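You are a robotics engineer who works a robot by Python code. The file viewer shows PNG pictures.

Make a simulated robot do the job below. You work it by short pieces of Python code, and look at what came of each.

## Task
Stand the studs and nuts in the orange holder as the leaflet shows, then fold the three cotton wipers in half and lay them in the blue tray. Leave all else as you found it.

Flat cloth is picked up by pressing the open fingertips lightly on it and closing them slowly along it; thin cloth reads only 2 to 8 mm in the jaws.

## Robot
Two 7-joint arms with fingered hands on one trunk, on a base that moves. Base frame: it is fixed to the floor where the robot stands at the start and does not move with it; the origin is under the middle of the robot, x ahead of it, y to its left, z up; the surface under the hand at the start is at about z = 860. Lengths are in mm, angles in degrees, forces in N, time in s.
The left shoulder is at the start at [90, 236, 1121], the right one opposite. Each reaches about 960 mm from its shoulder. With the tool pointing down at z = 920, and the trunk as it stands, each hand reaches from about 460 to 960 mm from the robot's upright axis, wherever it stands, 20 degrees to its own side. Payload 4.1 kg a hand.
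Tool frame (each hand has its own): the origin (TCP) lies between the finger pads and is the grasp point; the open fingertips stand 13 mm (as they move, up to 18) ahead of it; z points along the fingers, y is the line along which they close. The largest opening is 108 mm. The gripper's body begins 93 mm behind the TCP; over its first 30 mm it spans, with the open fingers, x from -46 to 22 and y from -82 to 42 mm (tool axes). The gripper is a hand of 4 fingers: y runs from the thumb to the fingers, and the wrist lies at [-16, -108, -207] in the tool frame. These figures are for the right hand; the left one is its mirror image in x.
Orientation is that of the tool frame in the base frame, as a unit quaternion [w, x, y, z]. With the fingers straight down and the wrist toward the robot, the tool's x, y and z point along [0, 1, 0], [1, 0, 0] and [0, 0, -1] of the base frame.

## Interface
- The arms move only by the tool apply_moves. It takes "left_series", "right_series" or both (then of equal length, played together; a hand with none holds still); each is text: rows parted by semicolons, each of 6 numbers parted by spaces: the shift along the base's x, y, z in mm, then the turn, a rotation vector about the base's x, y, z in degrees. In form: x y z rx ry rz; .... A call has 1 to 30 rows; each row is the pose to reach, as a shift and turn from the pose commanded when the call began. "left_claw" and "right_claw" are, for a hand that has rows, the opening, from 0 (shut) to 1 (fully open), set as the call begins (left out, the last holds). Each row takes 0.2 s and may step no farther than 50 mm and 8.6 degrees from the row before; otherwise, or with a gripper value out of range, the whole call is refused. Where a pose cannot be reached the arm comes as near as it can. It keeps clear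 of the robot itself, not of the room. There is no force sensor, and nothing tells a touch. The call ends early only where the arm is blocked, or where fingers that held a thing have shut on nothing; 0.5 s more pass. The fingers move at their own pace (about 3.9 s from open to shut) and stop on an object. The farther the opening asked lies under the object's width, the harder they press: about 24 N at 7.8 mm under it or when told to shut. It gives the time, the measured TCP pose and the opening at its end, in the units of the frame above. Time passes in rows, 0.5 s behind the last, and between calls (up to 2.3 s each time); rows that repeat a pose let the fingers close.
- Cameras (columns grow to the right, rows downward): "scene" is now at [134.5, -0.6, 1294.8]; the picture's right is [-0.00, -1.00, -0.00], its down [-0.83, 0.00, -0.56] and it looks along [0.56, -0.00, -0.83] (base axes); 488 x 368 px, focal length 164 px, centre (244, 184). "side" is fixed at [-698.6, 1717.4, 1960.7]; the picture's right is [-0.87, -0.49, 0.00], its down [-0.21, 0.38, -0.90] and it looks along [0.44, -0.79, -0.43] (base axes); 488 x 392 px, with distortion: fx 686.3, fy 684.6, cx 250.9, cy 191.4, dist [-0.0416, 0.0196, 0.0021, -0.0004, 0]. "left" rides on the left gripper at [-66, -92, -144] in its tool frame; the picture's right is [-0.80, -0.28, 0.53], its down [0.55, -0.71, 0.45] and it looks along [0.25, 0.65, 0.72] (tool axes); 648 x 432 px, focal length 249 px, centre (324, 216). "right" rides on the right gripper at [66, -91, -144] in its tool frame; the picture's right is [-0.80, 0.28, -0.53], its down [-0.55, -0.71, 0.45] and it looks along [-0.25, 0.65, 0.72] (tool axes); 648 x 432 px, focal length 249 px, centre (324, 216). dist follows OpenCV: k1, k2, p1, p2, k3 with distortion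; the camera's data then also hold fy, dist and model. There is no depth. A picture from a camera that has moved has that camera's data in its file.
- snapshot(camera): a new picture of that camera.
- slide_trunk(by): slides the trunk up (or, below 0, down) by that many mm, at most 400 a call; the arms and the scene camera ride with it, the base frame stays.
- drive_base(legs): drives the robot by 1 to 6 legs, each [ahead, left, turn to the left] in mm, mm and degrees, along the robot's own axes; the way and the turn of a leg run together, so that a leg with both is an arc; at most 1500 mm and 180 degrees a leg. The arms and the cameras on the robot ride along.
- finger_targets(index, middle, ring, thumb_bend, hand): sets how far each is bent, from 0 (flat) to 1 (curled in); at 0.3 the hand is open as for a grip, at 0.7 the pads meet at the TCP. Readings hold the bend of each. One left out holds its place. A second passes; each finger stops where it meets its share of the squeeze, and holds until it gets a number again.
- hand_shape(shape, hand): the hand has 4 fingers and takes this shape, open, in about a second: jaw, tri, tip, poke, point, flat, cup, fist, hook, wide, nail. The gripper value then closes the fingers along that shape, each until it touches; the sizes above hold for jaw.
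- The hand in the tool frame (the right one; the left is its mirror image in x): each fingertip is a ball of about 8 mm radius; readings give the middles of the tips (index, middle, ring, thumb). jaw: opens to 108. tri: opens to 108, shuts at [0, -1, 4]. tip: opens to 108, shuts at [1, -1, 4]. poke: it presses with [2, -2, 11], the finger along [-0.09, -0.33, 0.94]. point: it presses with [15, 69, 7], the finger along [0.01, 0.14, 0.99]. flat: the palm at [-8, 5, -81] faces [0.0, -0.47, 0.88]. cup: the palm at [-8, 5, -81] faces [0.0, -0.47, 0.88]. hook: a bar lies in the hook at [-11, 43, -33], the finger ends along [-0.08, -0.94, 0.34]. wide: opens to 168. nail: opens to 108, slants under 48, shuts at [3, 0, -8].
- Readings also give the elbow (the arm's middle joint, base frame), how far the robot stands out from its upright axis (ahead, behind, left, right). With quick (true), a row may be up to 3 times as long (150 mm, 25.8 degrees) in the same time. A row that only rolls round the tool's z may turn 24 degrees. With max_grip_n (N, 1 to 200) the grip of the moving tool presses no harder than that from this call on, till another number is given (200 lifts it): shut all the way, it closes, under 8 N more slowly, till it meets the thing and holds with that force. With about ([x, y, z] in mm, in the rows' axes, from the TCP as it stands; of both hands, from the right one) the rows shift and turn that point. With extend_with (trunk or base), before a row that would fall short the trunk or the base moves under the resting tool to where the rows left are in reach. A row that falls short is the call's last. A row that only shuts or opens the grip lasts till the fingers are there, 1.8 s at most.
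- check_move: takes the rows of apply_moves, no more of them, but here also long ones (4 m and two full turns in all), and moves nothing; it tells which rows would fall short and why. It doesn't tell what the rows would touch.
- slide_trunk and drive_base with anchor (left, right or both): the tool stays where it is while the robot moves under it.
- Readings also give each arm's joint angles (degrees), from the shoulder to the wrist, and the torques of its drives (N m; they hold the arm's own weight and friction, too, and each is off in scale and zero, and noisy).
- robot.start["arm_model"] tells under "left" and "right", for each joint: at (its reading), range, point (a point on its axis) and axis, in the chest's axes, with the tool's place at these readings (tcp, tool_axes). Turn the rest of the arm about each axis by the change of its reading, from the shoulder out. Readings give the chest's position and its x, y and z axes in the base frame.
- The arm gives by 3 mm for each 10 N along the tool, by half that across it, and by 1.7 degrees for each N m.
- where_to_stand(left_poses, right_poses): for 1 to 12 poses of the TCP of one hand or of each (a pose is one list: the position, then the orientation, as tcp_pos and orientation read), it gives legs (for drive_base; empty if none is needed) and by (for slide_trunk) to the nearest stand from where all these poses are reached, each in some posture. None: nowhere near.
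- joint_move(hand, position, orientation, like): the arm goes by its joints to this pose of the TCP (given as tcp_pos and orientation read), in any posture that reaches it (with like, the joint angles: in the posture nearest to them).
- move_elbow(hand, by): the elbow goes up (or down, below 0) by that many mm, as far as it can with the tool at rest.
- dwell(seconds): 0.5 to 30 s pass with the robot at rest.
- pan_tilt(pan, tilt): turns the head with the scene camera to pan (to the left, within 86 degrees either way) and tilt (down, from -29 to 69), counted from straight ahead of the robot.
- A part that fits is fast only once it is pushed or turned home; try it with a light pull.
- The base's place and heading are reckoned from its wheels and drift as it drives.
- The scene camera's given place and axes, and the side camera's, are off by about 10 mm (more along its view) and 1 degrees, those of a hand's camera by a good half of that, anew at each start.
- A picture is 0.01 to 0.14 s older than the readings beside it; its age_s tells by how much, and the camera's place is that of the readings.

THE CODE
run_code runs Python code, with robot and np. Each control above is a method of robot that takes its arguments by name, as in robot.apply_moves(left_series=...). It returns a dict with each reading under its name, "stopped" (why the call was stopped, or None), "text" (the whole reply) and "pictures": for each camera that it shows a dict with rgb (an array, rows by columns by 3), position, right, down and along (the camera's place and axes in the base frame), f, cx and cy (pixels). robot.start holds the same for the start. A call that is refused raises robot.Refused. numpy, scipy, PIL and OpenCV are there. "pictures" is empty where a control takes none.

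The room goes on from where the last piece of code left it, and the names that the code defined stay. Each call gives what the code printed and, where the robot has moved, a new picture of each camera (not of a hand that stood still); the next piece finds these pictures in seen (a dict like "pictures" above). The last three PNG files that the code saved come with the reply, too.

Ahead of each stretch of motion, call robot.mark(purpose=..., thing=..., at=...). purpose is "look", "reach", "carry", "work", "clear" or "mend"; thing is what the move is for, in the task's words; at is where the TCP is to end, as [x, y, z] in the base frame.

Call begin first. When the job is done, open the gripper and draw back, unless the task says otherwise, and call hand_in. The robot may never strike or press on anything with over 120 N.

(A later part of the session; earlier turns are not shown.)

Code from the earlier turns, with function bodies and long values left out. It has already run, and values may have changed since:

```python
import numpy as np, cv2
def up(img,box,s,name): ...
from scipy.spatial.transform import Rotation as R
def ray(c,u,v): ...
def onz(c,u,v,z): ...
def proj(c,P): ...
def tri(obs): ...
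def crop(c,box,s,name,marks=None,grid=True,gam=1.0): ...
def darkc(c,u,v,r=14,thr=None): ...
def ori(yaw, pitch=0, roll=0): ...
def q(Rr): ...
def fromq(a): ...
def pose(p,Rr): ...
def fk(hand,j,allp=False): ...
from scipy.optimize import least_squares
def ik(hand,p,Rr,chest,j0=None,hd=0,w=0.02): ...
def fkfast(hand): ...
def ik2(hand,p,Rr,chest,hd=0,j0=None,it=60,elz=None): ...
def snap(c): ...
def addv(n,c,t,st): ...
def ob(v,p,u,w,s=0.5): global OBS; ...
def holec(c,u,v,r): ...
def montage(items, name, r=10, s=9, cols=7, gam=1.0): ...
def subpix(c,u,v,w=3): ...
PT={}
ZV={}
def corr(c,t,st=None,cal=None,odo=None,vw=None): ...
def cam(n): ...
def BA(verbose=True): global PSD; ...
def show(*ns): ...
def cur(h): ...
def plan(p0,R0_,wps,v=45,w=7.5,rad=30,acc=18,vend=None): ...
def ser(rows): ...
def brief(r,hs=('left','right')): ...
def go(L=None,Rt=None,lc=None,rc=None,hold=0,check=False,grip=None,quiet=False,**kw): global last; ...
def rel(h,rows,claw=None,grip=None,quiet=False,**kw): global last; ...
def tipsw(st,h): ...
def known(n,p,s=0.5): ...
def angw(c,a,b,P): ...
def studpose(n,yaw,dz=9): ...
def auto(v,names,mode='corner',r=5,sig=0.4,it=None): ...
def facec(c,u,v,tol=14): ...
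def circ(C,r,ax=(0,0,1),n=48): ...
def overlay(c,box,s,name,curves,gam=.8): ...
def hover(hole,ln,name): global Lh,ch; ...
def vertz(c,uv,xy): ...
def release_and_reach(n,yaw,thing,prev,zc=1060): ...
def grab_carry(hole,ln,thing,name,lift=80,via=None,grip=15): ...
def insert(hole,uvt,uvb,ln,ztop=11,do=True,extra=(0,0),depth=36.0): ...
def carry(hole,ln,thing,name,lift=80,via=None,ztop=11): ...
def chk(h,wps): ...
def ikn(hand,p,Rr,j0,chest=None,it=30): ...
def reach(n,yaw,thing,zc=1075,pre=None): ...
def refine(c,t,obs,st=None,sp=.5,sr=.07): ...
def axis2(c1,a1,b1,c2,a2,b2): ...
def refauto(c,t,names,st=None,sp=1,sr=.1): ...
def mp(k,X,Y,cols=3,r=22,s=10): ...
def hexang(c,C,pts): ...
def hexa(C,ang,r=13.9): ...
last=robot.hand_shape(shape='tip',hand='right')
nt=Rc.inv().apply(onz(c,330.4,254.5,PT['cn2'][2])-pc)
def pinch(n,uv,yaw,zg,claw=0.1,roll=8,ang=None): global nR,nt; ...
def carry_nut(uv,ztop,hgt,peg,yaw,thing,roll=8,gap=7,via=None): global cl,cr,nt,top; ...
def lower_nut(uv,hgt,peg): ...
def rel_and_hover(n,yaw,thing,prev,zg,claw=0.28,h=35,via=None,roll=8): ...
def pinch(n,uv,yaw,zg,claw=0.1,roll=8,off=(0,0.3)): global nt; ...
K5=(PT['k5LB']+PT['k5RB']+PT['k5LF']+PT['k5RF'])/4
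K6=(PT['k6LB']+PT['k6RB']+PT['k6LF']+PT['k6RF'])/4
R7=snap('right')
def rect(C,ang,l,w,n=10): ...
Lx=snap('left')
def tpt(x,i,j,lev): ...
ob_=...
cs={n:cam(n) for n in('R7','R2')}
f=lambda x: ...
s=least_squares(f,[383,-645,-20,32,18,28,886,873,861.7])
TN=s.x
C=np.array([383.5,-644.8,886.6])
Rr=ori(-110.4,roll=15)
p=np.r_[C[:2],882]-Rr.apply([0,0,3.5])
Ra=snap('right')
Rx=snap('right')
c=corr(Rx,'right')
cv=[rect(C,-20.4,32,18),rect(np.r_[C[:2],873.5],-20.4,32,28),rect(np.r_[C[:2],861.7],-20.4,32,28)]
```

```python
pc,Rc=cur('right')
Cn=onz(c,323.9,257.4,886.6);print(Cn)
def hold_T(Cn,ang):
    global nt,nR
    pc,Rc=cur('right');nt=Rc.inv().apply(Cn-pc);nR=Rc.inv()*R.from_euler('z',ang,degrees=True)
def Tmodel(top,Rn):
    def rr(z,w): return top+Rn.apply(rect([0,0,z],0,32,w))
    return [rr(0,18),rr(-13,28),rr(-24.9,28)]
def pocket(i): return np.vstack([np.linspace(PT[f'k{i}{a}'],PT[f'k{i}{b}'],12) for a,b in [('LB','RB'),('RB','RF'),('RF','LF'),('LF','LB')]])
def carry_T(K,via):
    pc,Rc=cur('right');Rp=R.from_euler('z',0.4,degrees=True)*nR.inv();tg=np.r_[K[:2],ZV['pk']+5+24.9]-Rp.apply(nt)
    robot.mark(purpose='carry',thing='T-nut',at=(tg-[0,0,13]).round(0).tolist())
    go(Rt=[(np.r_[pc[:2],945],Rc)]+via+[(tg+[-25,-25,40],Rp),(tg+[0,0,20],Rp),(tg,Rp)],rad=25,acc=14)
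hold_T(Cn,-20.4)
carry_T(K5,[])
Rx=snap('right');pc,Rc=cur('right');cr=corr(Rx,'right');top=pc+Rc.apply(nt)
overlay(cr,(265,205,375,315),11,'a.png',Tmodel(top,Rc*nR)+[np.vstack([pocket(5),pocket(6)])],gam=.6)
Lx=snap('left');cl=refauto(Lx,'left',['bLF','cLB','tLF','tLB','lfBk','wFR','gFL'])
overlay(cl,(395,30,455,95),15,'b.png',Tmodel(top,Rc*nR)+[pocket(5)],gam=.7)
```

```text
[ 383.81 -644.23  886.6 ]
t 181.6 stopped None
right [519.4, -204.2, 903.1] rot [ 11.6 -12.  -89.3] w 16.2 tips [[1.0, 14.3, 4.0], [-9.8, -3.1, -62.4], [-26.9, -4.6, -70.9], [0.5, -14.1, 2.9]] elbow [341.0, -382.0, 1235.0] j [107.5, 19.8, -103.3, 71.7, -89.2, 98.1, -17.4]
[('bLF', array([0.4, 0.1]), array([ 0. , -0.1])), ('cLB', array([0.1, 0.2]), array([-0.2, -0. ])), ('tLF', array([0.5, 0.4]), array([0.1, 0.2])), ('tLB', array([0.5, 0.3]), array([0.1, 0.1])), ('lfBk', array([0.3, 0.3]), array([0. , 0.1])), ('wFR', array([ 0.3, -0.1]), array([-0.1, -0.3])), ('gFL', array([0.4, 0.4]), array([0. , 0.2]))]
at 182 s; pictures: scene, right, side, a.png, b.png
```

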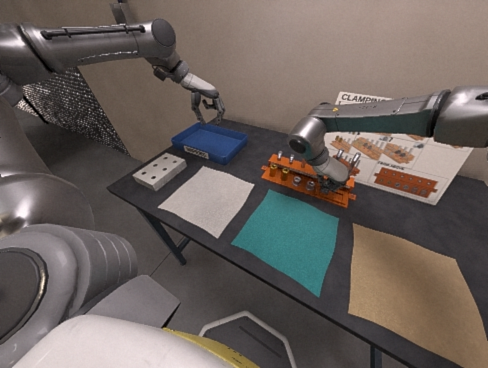

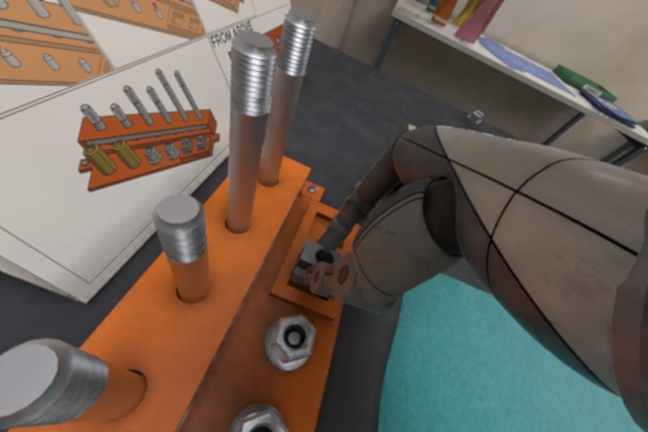

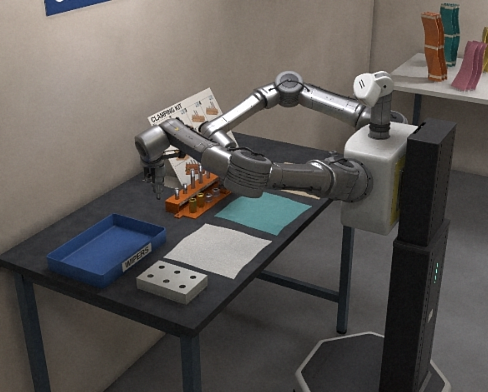

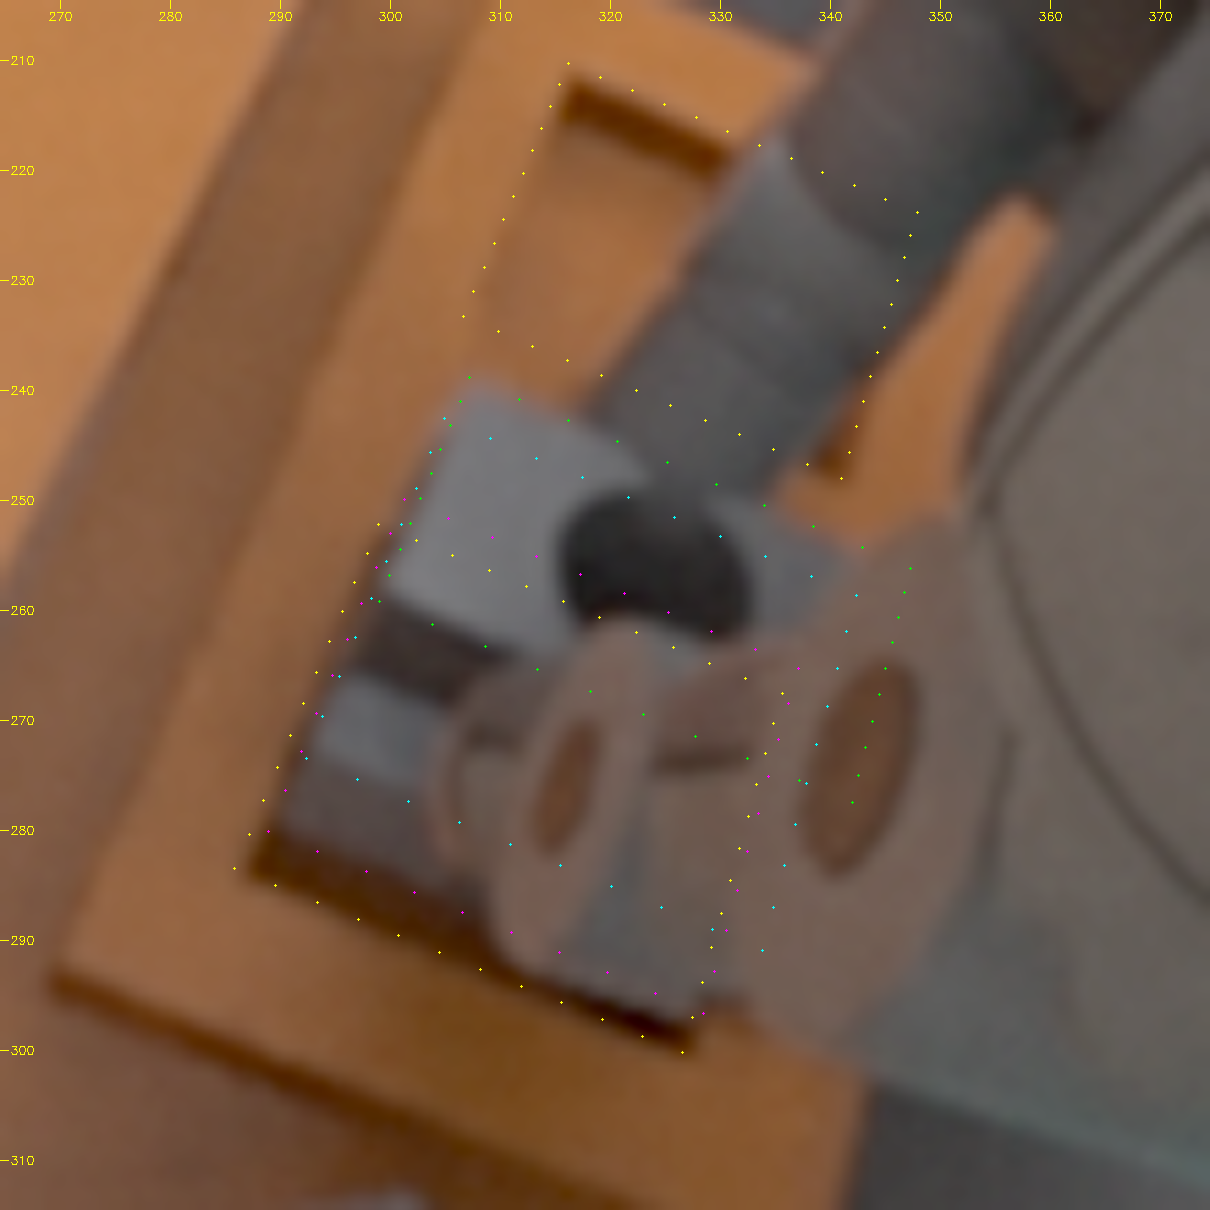

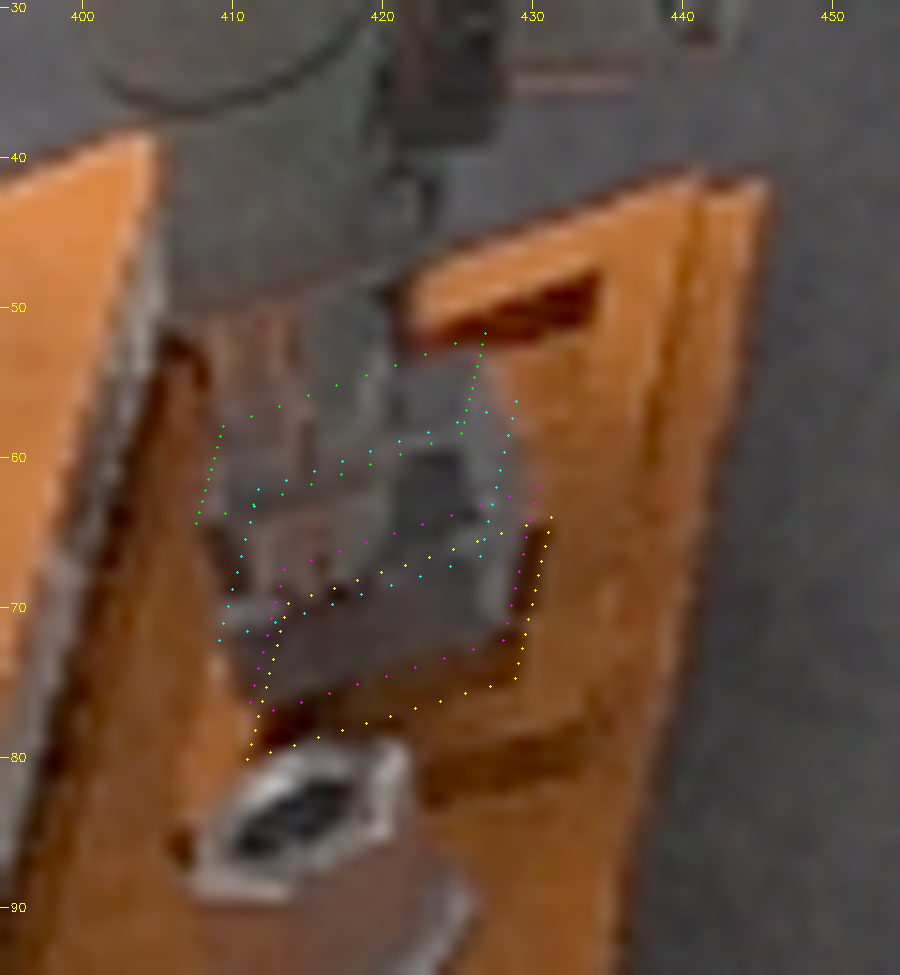

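```python
cr=refine(Rx,'right',[('k5LB',286.8,283.8),('k5LF',327.5,300.3),('k6RB',316.4,211.3),('p4',*facec(Rx,294,339,20)[:2])],sp=1,sr=.1)
print(proj(cr,[PT['k5LB'],PT['k5LF'],PT['k6RB']]))
Cn=onz(cr,323.9,256.9,top[2]);cb=onz(cr,289.6,279.8,top[2]-24.9)-[16,14,0];print(Cn,cb,K5)
d=(K5-(Cn+cb)/2)[:2];drop=top[2]-24.9-866.8;print(d,drop)
rel('right',[[*d,-1.5],[*d,-3.5],[*d,-5],[*d,-6.5],[*d,-8.5],[*d,-11],[*d,-drop]])
print(last['right_joint torques'])
Rx=snap('right');crop(Rx,(265,205,375,315),10,'a.png',gam=.6)
Lx=snap('left');crop(Lx,(395,30,455,95),14,'b.png',gam=.7)
```

```text
[[286.4  284.12]
 [327.15 300.88]
 [316.61 210.77]]
[ 521.15 -204.81  905.  ] [ 520.35 -204.64  880.1 ] [ 520.45 -203.98  875.11]
[-0.3   0.74] 13.297233961975394
t 183.5 stopped None
right [519.5, -203.2, 890.6] rot [ 11.7 -12.1 -89.3] w 15.0 tips [[1.8, 14.6, 4.1], [-9.8, -3.1, -62.4], [-26.9, -4.6, -70.9], [0.6, -13.4, 2.5]] elbow [343.0, -380.0, 1228.0] j [106.5, 19.2, -103.6, 71.5, -89.8, 97.3, -16.7]
[22.09, 8.33, 6.13, -2.51, 0.34, 0.38, 0.07]
at 184 s; pictures: scene, right, side, a.png, b.png
```

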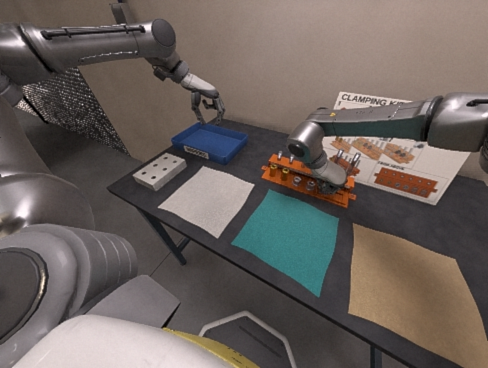

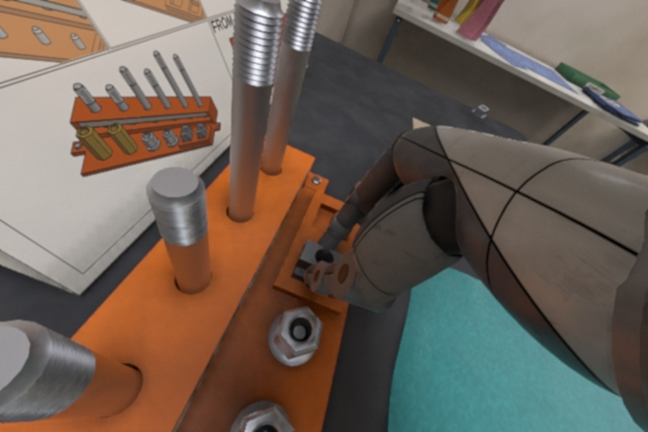

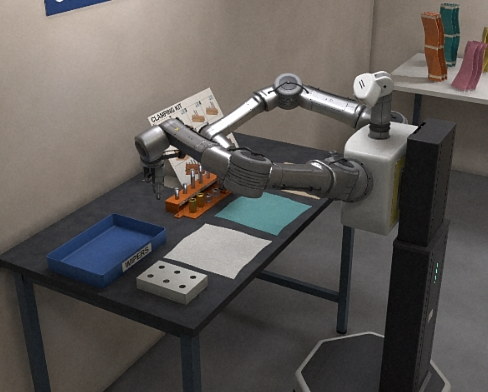

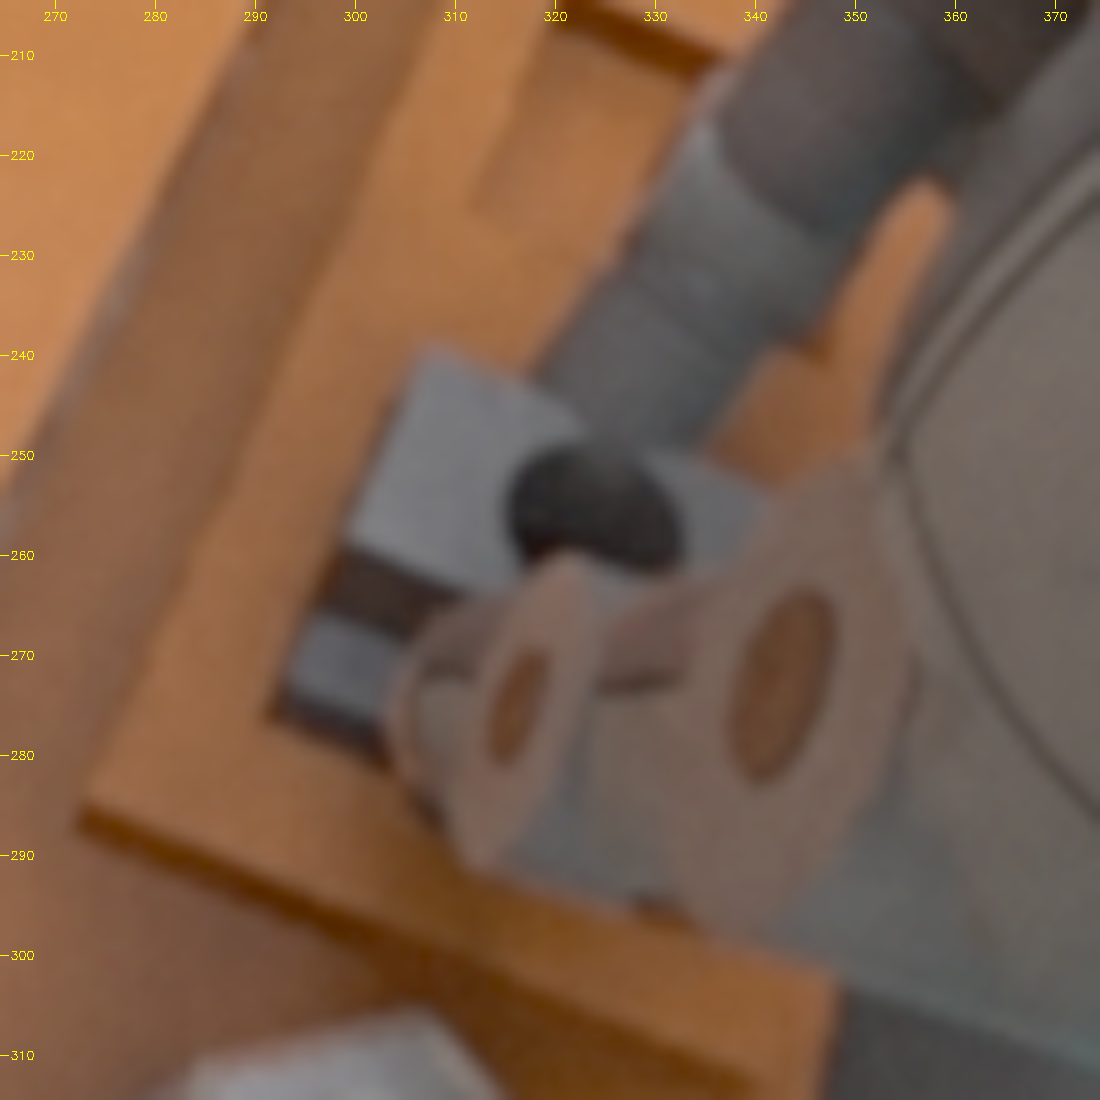

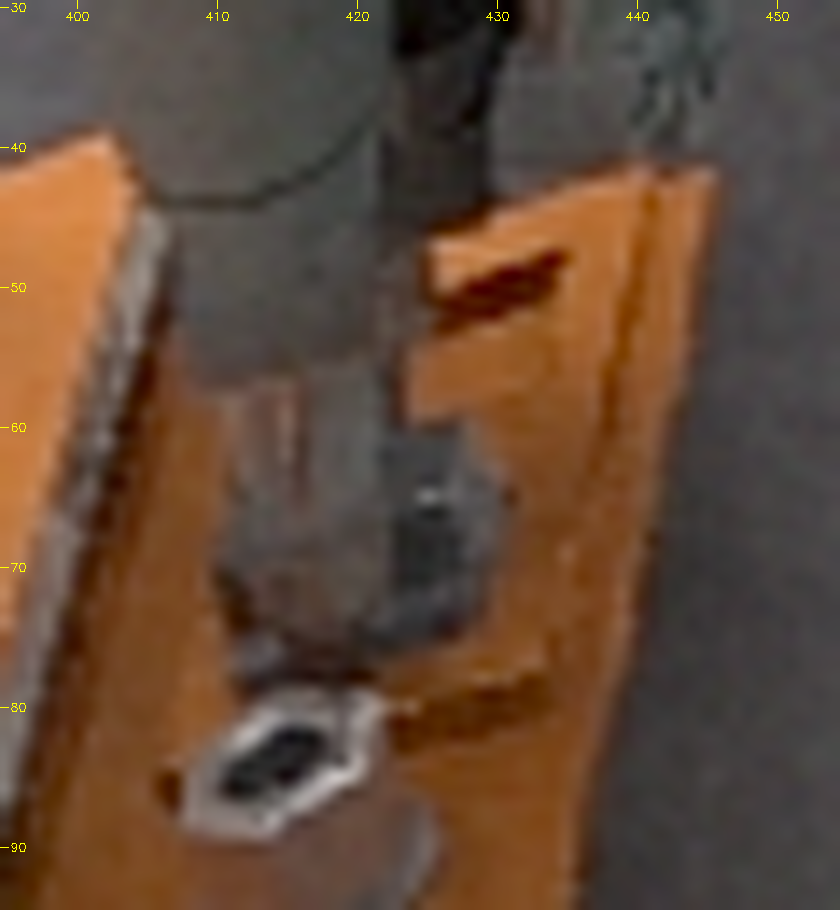

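```python
p,Rr=rel_and_hover('t2',-23,'T-nut','T-nut',885.5,claw=0.26,via=[(np.array([440,-400,958]),ori(-62,roll=15))],roll=15,h=42)
R8=snap('right');addv('R8',R8,'right',1);c=cam('R8')
overlay(c,(260,220,370,330),11,'a.png',[rect(PT['t2'],67,32,18),circ(PT['t2'],7)],gam=.6)
Lx=snap('left');crop(Lx,(340,20,460,190),6,'b.png',gam=.7)
```

```text
t 188.7 stopped None
right [299.7, -708.1, 927.4] rot [ 15.   -2.5 -23.2] w 28.6 tips [[0.1, 22.5, 3.9], [-9.0, -3.7, -50.6], [-25.8, -8.0, -60.7], [-0.9, -23.0, 2.7]] elbow [-150.0, -788.0, 1179.9] j [111.2, 132.2, -122.0, 118.5, -94.4, 42.9, -143.5]
at 189 s; pictures: scene, right, side, a.png, b.png
```

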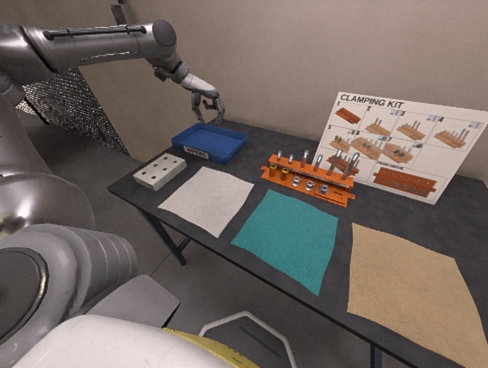

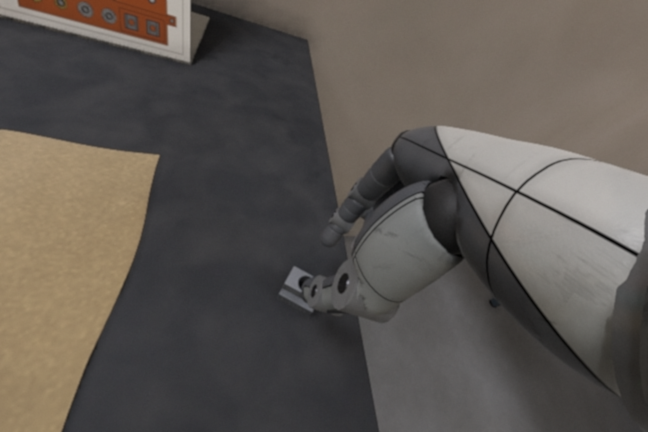

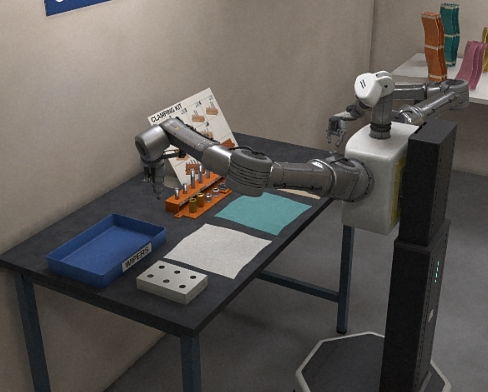

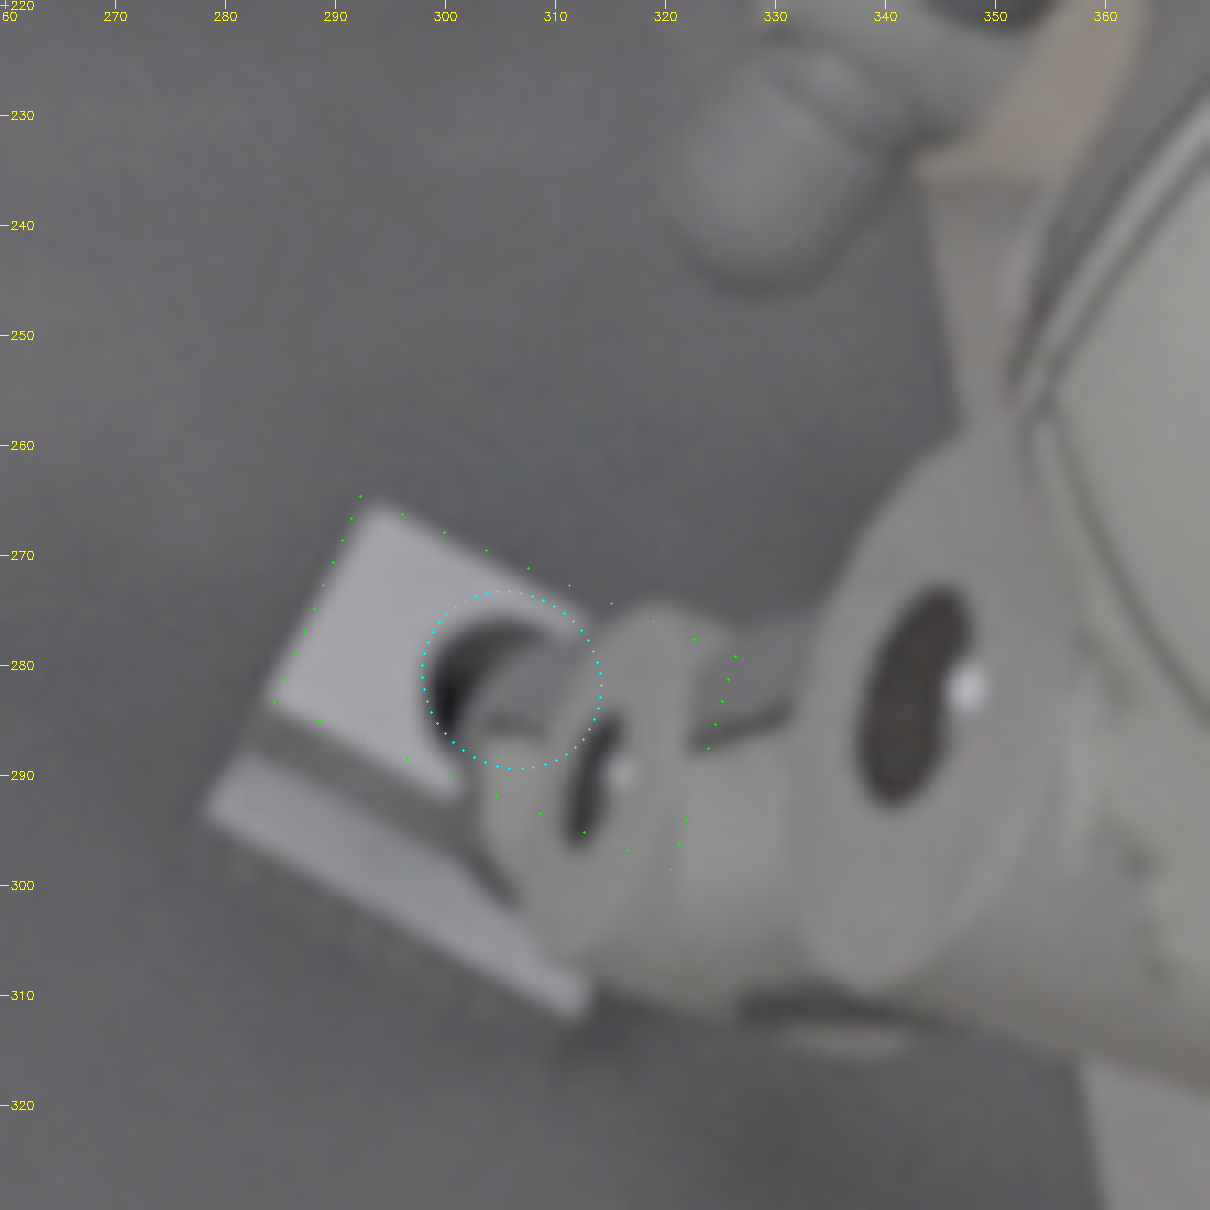

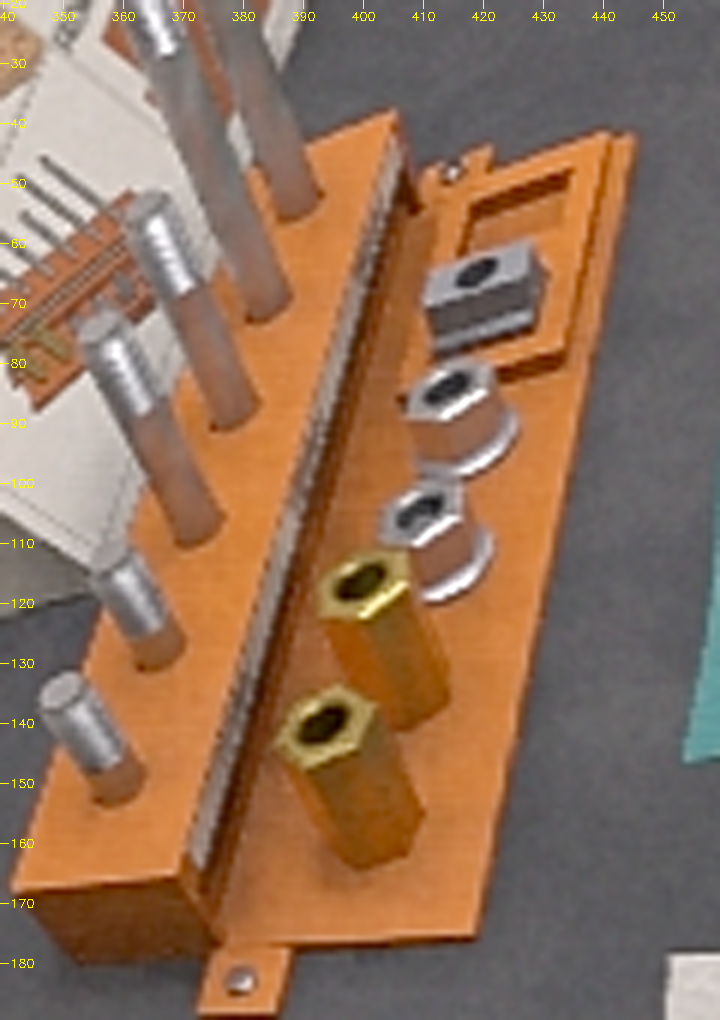

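```python
o2=[(1,-1,'t',293.6,264.8),(1,1,'t',283.5,283.3),(1,1,'s',277.7,294),(-1,1,'s',312,312.3)]
f=lambda x:np.concatenate([proj(c,tpt([*x,32,18,28,886.6,873.5,861.7],*o[:3]))[0]-o[3:] for o in o2])
s=least_squares(f,[300,-705,67]);print(s.x,s.fun)
C=np.r_[s.x[:2],886.6];A2=s.x[2];Rr=ori(A2-90,roll=15);p=np.r_[C[:2],881.8]-Rr.apply([0.5,0,3.5])
go(Rt=[(p+[0,0,18],Rr),(p,Rr)],vend=4,v=20)
Ra=snap('right')
if np.linalg.norm(cur('right')[0]-p)<2: rel('right',[[0,0,0]],claw=0.04,grip=15)
Rx=snap('right');c=corr(Rx,'right')
cv=[rect(C,A2,32,18),rect(np.r_[C[:2],873.5],A2,32,28),rect(np.r_[C[:2],861.7],A2,32,28)]
overlay(corr(Ra,'right'),(275,215,365,305),12,'a.png',cv,gam=.6);overlay(c,(275,215,365,305),12,'b.png',cv,gam=.6)
```

```text
[ 298.08 -704.92   61.36] [-0.18  0.39  0.1  -0.24  0.19 -0.02 -0.14 -0.07]
t 190.1 stopped None
right [297.2, -706.1, 885.1] rot [ 14.8  -4.1 -28.1] w 28.6 tips [[0.1, 22.5, 3.9], [-9.0, -3.7, -50.6], [-25.8, -8.0, -60.7], [-0.9, -23.0, 2.7]] elbow [-137.0, -790.0, 1195.9] j [105.4, 129.2, -124.0, 121.3, -107.2, 36.1, -126.5]
t 191.4 stopped None
right [297.3, -706.1, 884.8] rot [ 14.9  -4.  -28.1] w 14.6 tips [[1.2, 13.7, 4.2], [-9.4, -4.3, -57.4], [-27.1, -8.2, -65.9], [0.2, -14.3, 2.8]] elbow [-137.0, -790.0, 1195.9] j [105.4, 129.2, -124.0, 121.3, -107.2, 36.1, -126.5]
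at 191 s; pictures: scene, right, side, a.png, b.png
```

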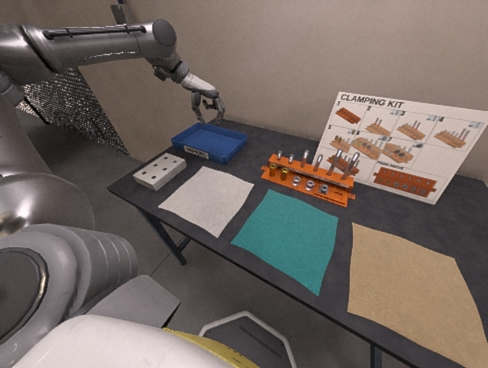

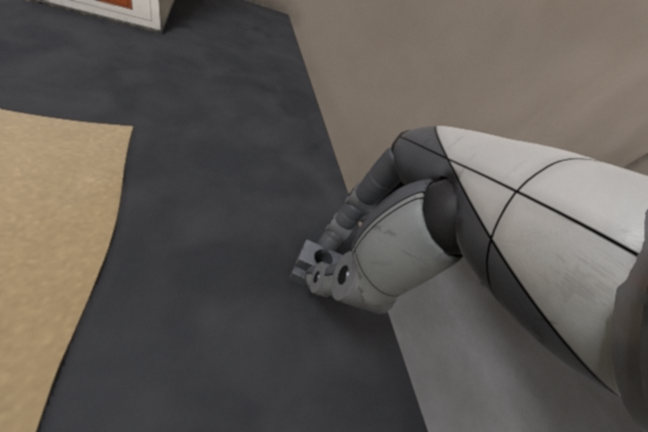

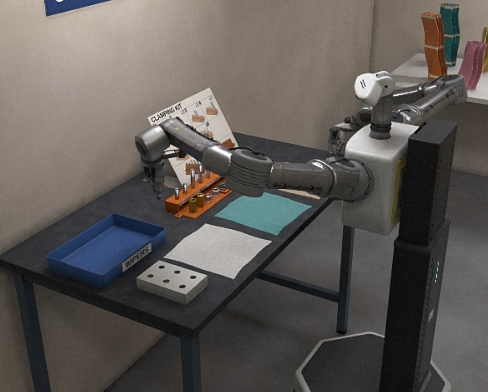

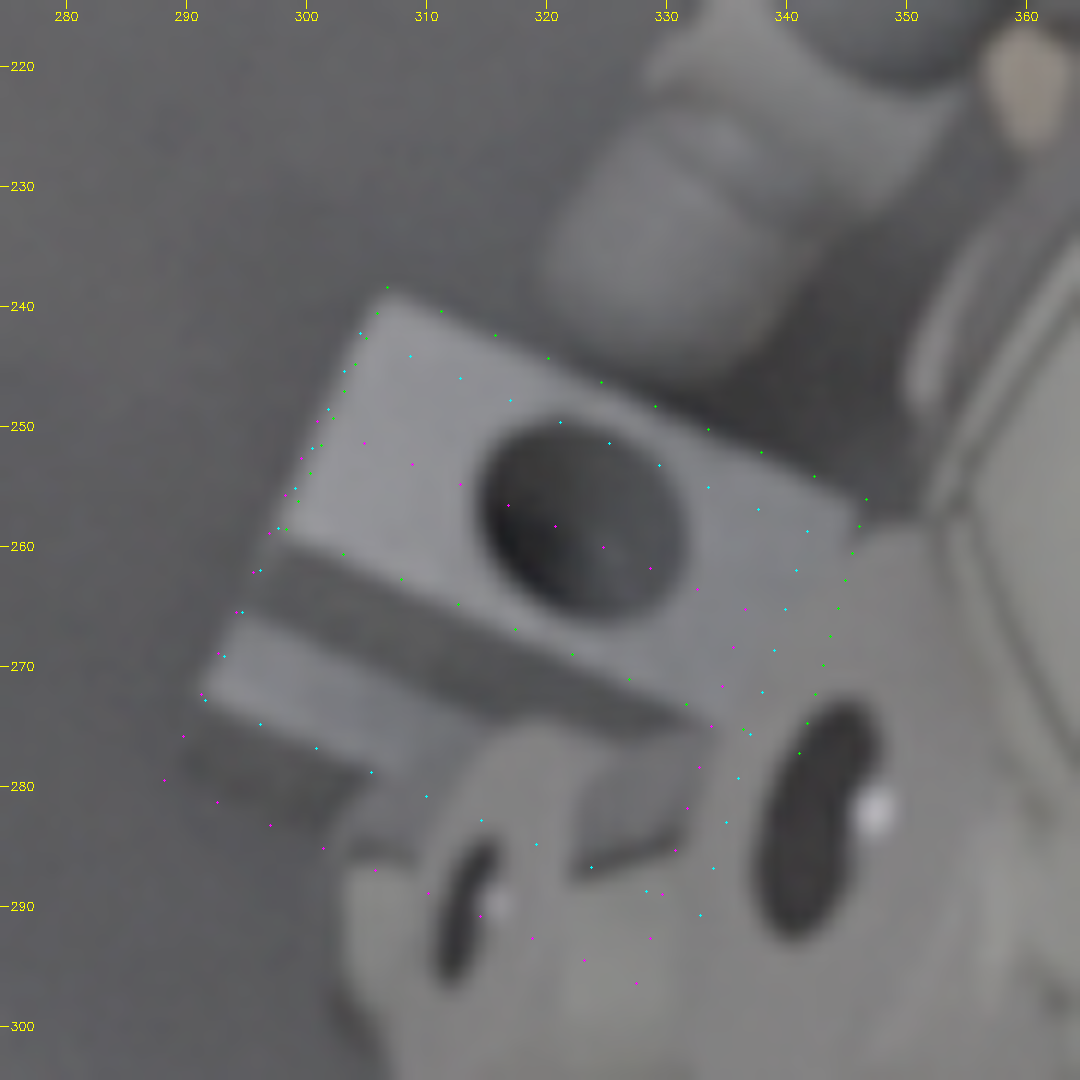

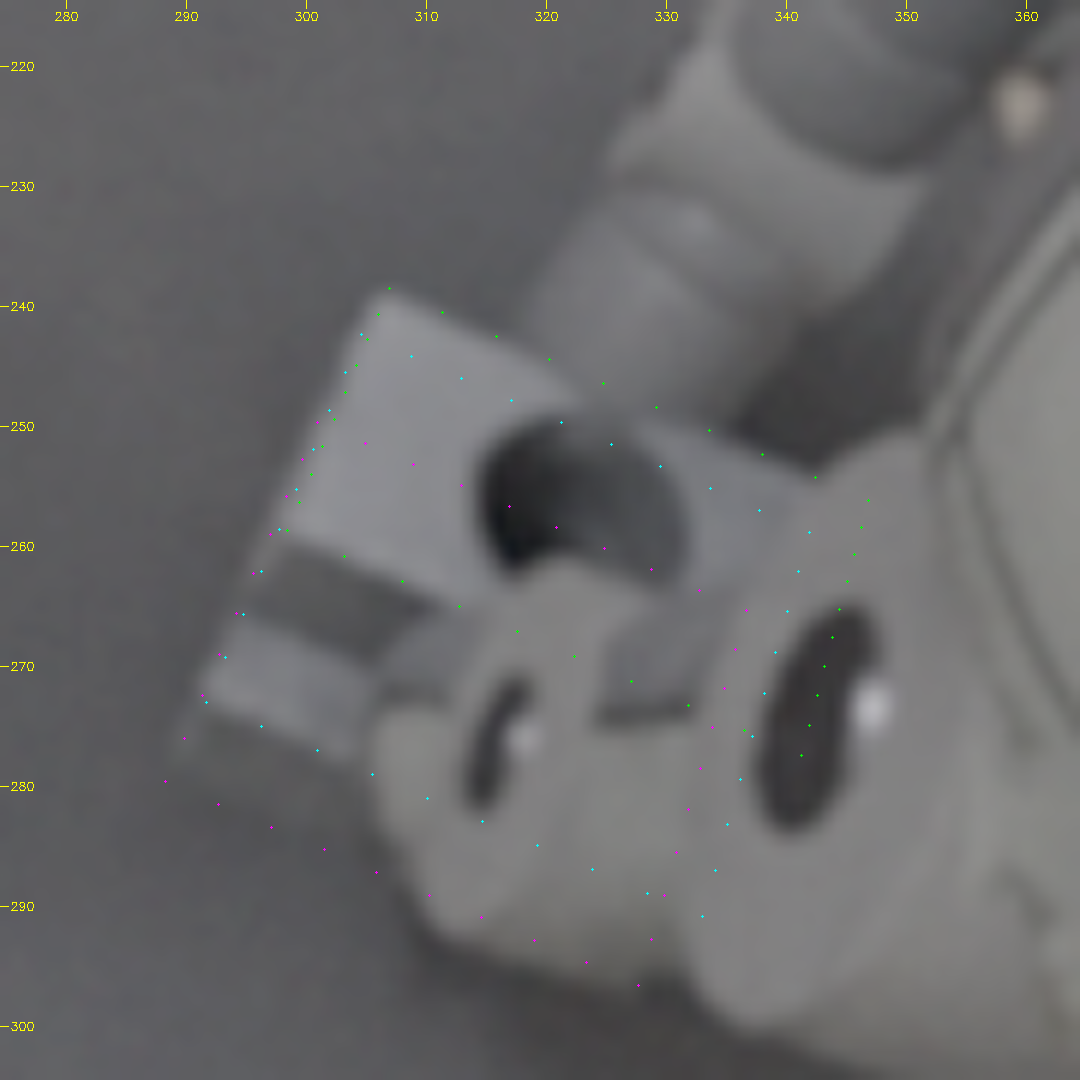

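```python
hold_T(onz(c,322.9,257.8,886.6),A2)
carry_T(K6,[])
Rx=snap('right');pc,Rc=cur('right');cr=corr(Rx,'right');top=pc+Rc.apply(nt)
overlay(cr,(265,205,375,315),11,'a.png',Tmodel(top,Rc*nR)+[np.vstack([pocket(5),pocket(6)])],gam=.6)
Lx=snap('left');cl=refauto(Lx,'left',['bLF','cLB','tLF','tLB','lfBk','wFR','gFL'])
overlay(cl,(395,15,455,80),15,'b.png',Tmodel(top,Rc*nR)+[pocket(6)],gam=.7)
```

```text
t 195.1 stopped None
right [518.8, -253.8, 903.3] rot [ 11.4 -12.  -88.8] w 14.8 tips [[1.2, 13.7, 4.2], [-9.1, -2.2, -64.1], [-28.3, -4.7, -70.8], [0.2, -14.3, 2.8]] elbow [343.0, -433.0, 1236.9] j [105.4, 27.0, -101.7, 79.0, -93.2, 98.4, -17.4]
[('bLF', array([ 0.6, -0. ]), array([ 0.2, -0.2])), ('cLB', array([0.2, 0.2]), array([-0.2, -0. ])), ('tLF', array([0.5, 0.4]), array([0.1, 0.3])), ('tLB', array([0.4, 0.2]), array([0., 0.])), ('lfBk', array([0.3, 0.4]), array([0. , 0.1])), ('wFR', array([ 0.3, -0.2]), array([-0.1, -0.3])), ('gFL', array([0.4, 0.3]), array([0. , 0.2]))]
at 195 s; pictures: scene, right, side, a.png, b.png
```

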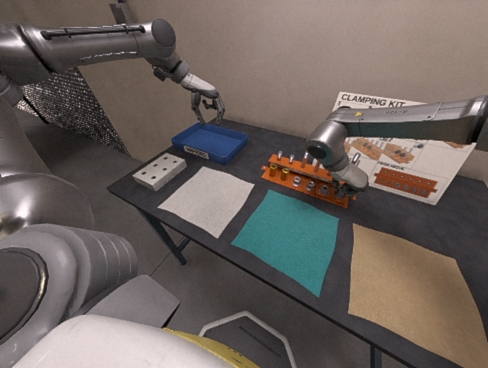

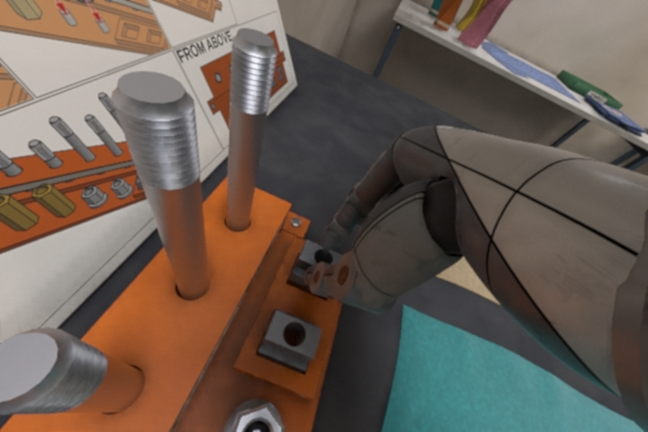

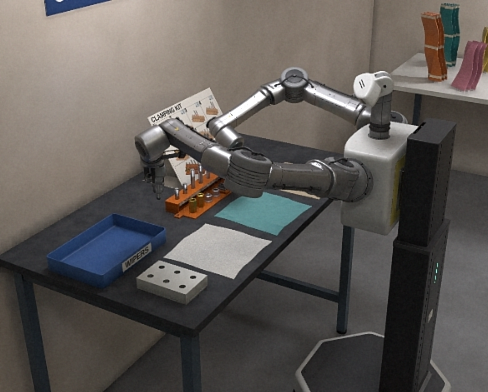

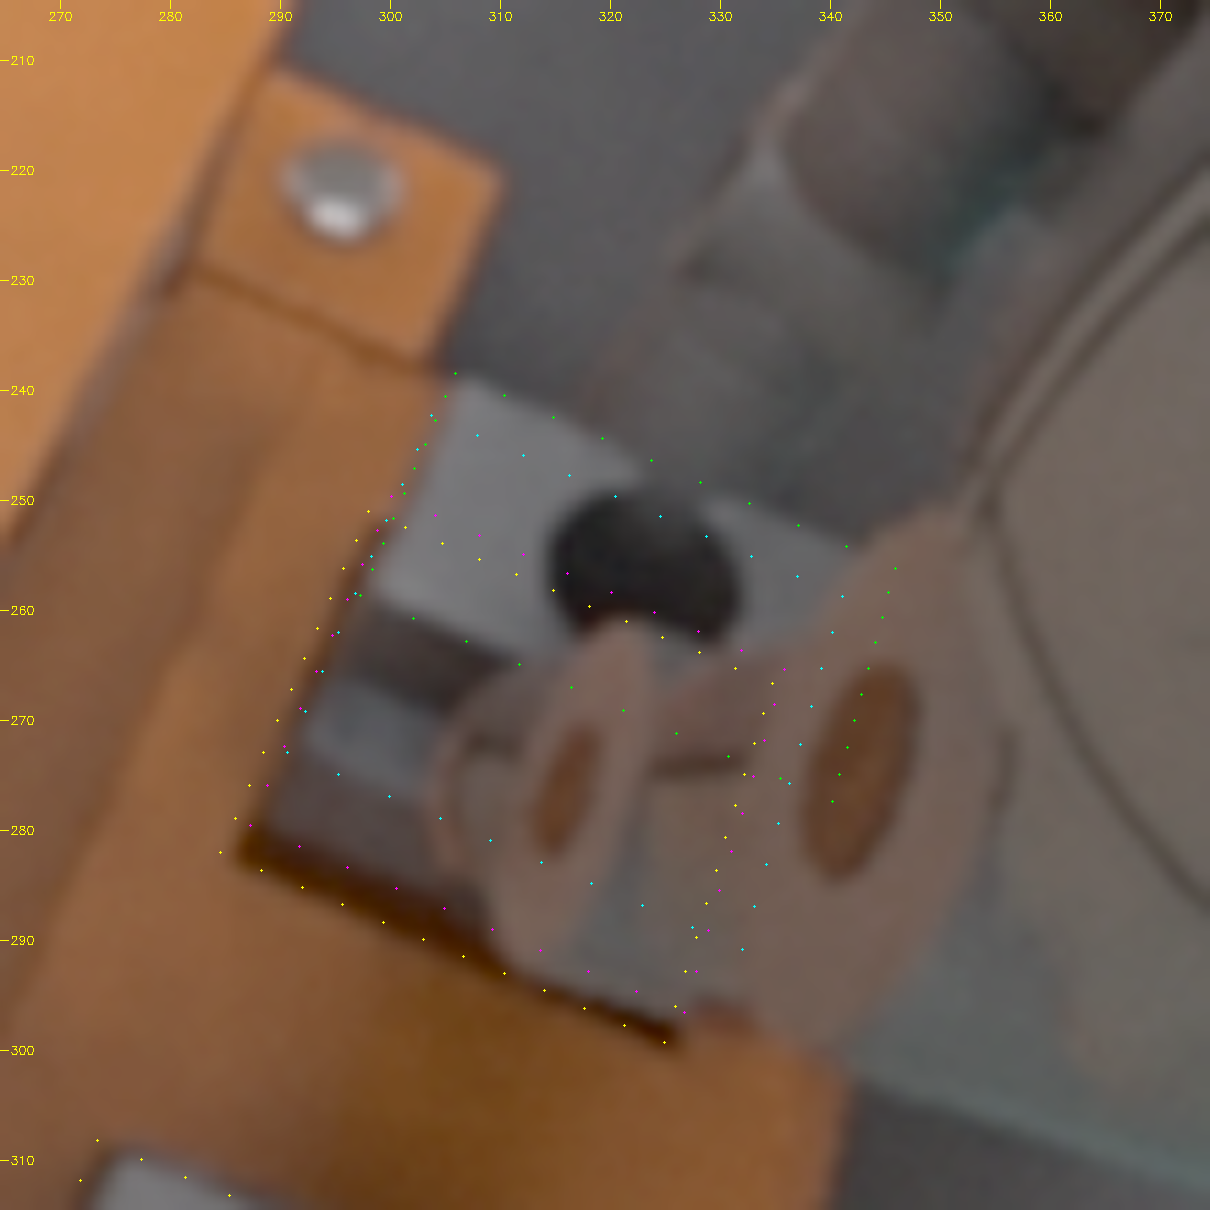

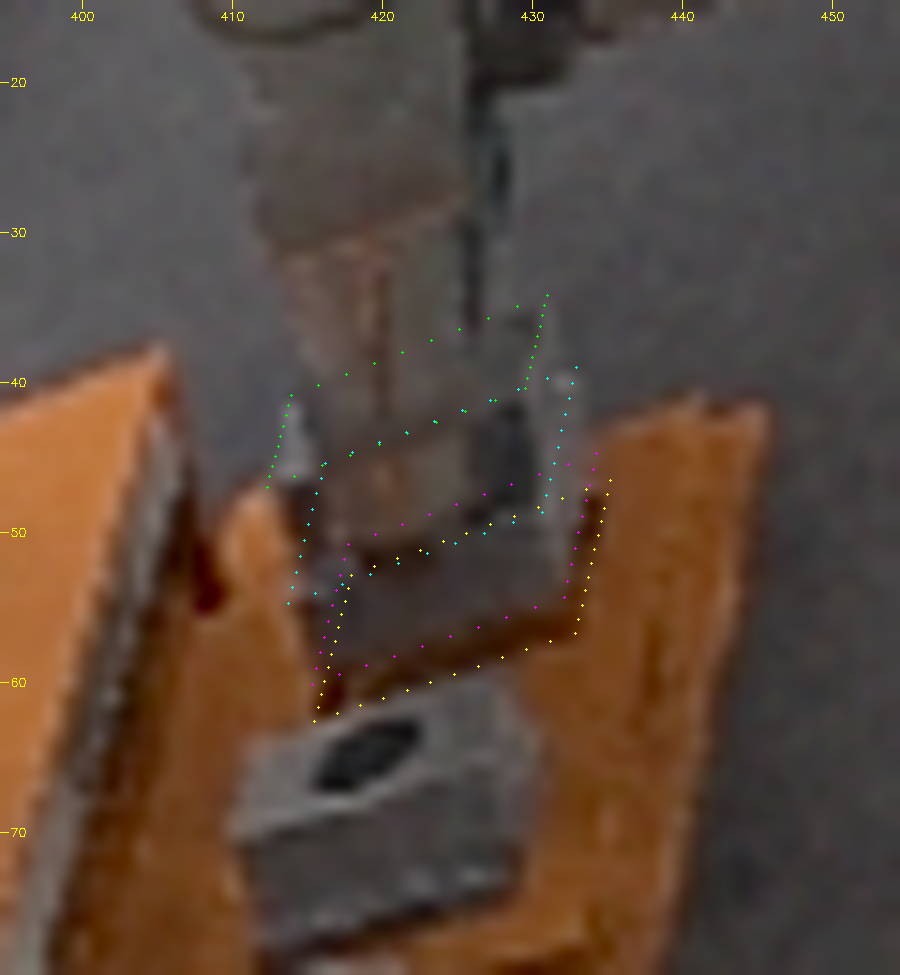

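```python
d=(-0.3,0.0);drop=top[2]-24.9-867.0;print(drop)
rel('right',[[*d,-1.5],[*d,-3.5],[*d,-5],[*d,-6.5],[*d,-8.5],[*d,-11],[*d,-drop]])
print(last['right_joint torques'])
Rx=snap('right');crop(Rx,(265,205,375,315),10,'a.png',gam=.6)
Lx=snap('left');crop(Lx,(395,15,455,80),14,'b.png',gam=.7)
```

```text
13.189642735396319
t 197.0 stopped None
right [518.8, -253.5, 890.4] rot [ 11.4 -12.  -88.6] w 14.8 tips [[1.2, 13.7, 4.2], [-9.1, -2.2, -64.1], [-28.3, -4.7, -70.8], [0.2, -14.3, 2.8]] elbow [346.0, -431.0, 1229.0] j [104.4, 26.4, -102.1, 78.8, -93.9, 97.7, -16.7]
[23.58, 7.46, 7.22, -2.79, 0.32, 0.45, 0.05]
at 197 s; pictures: scene, right, side, a.png, b.png
```

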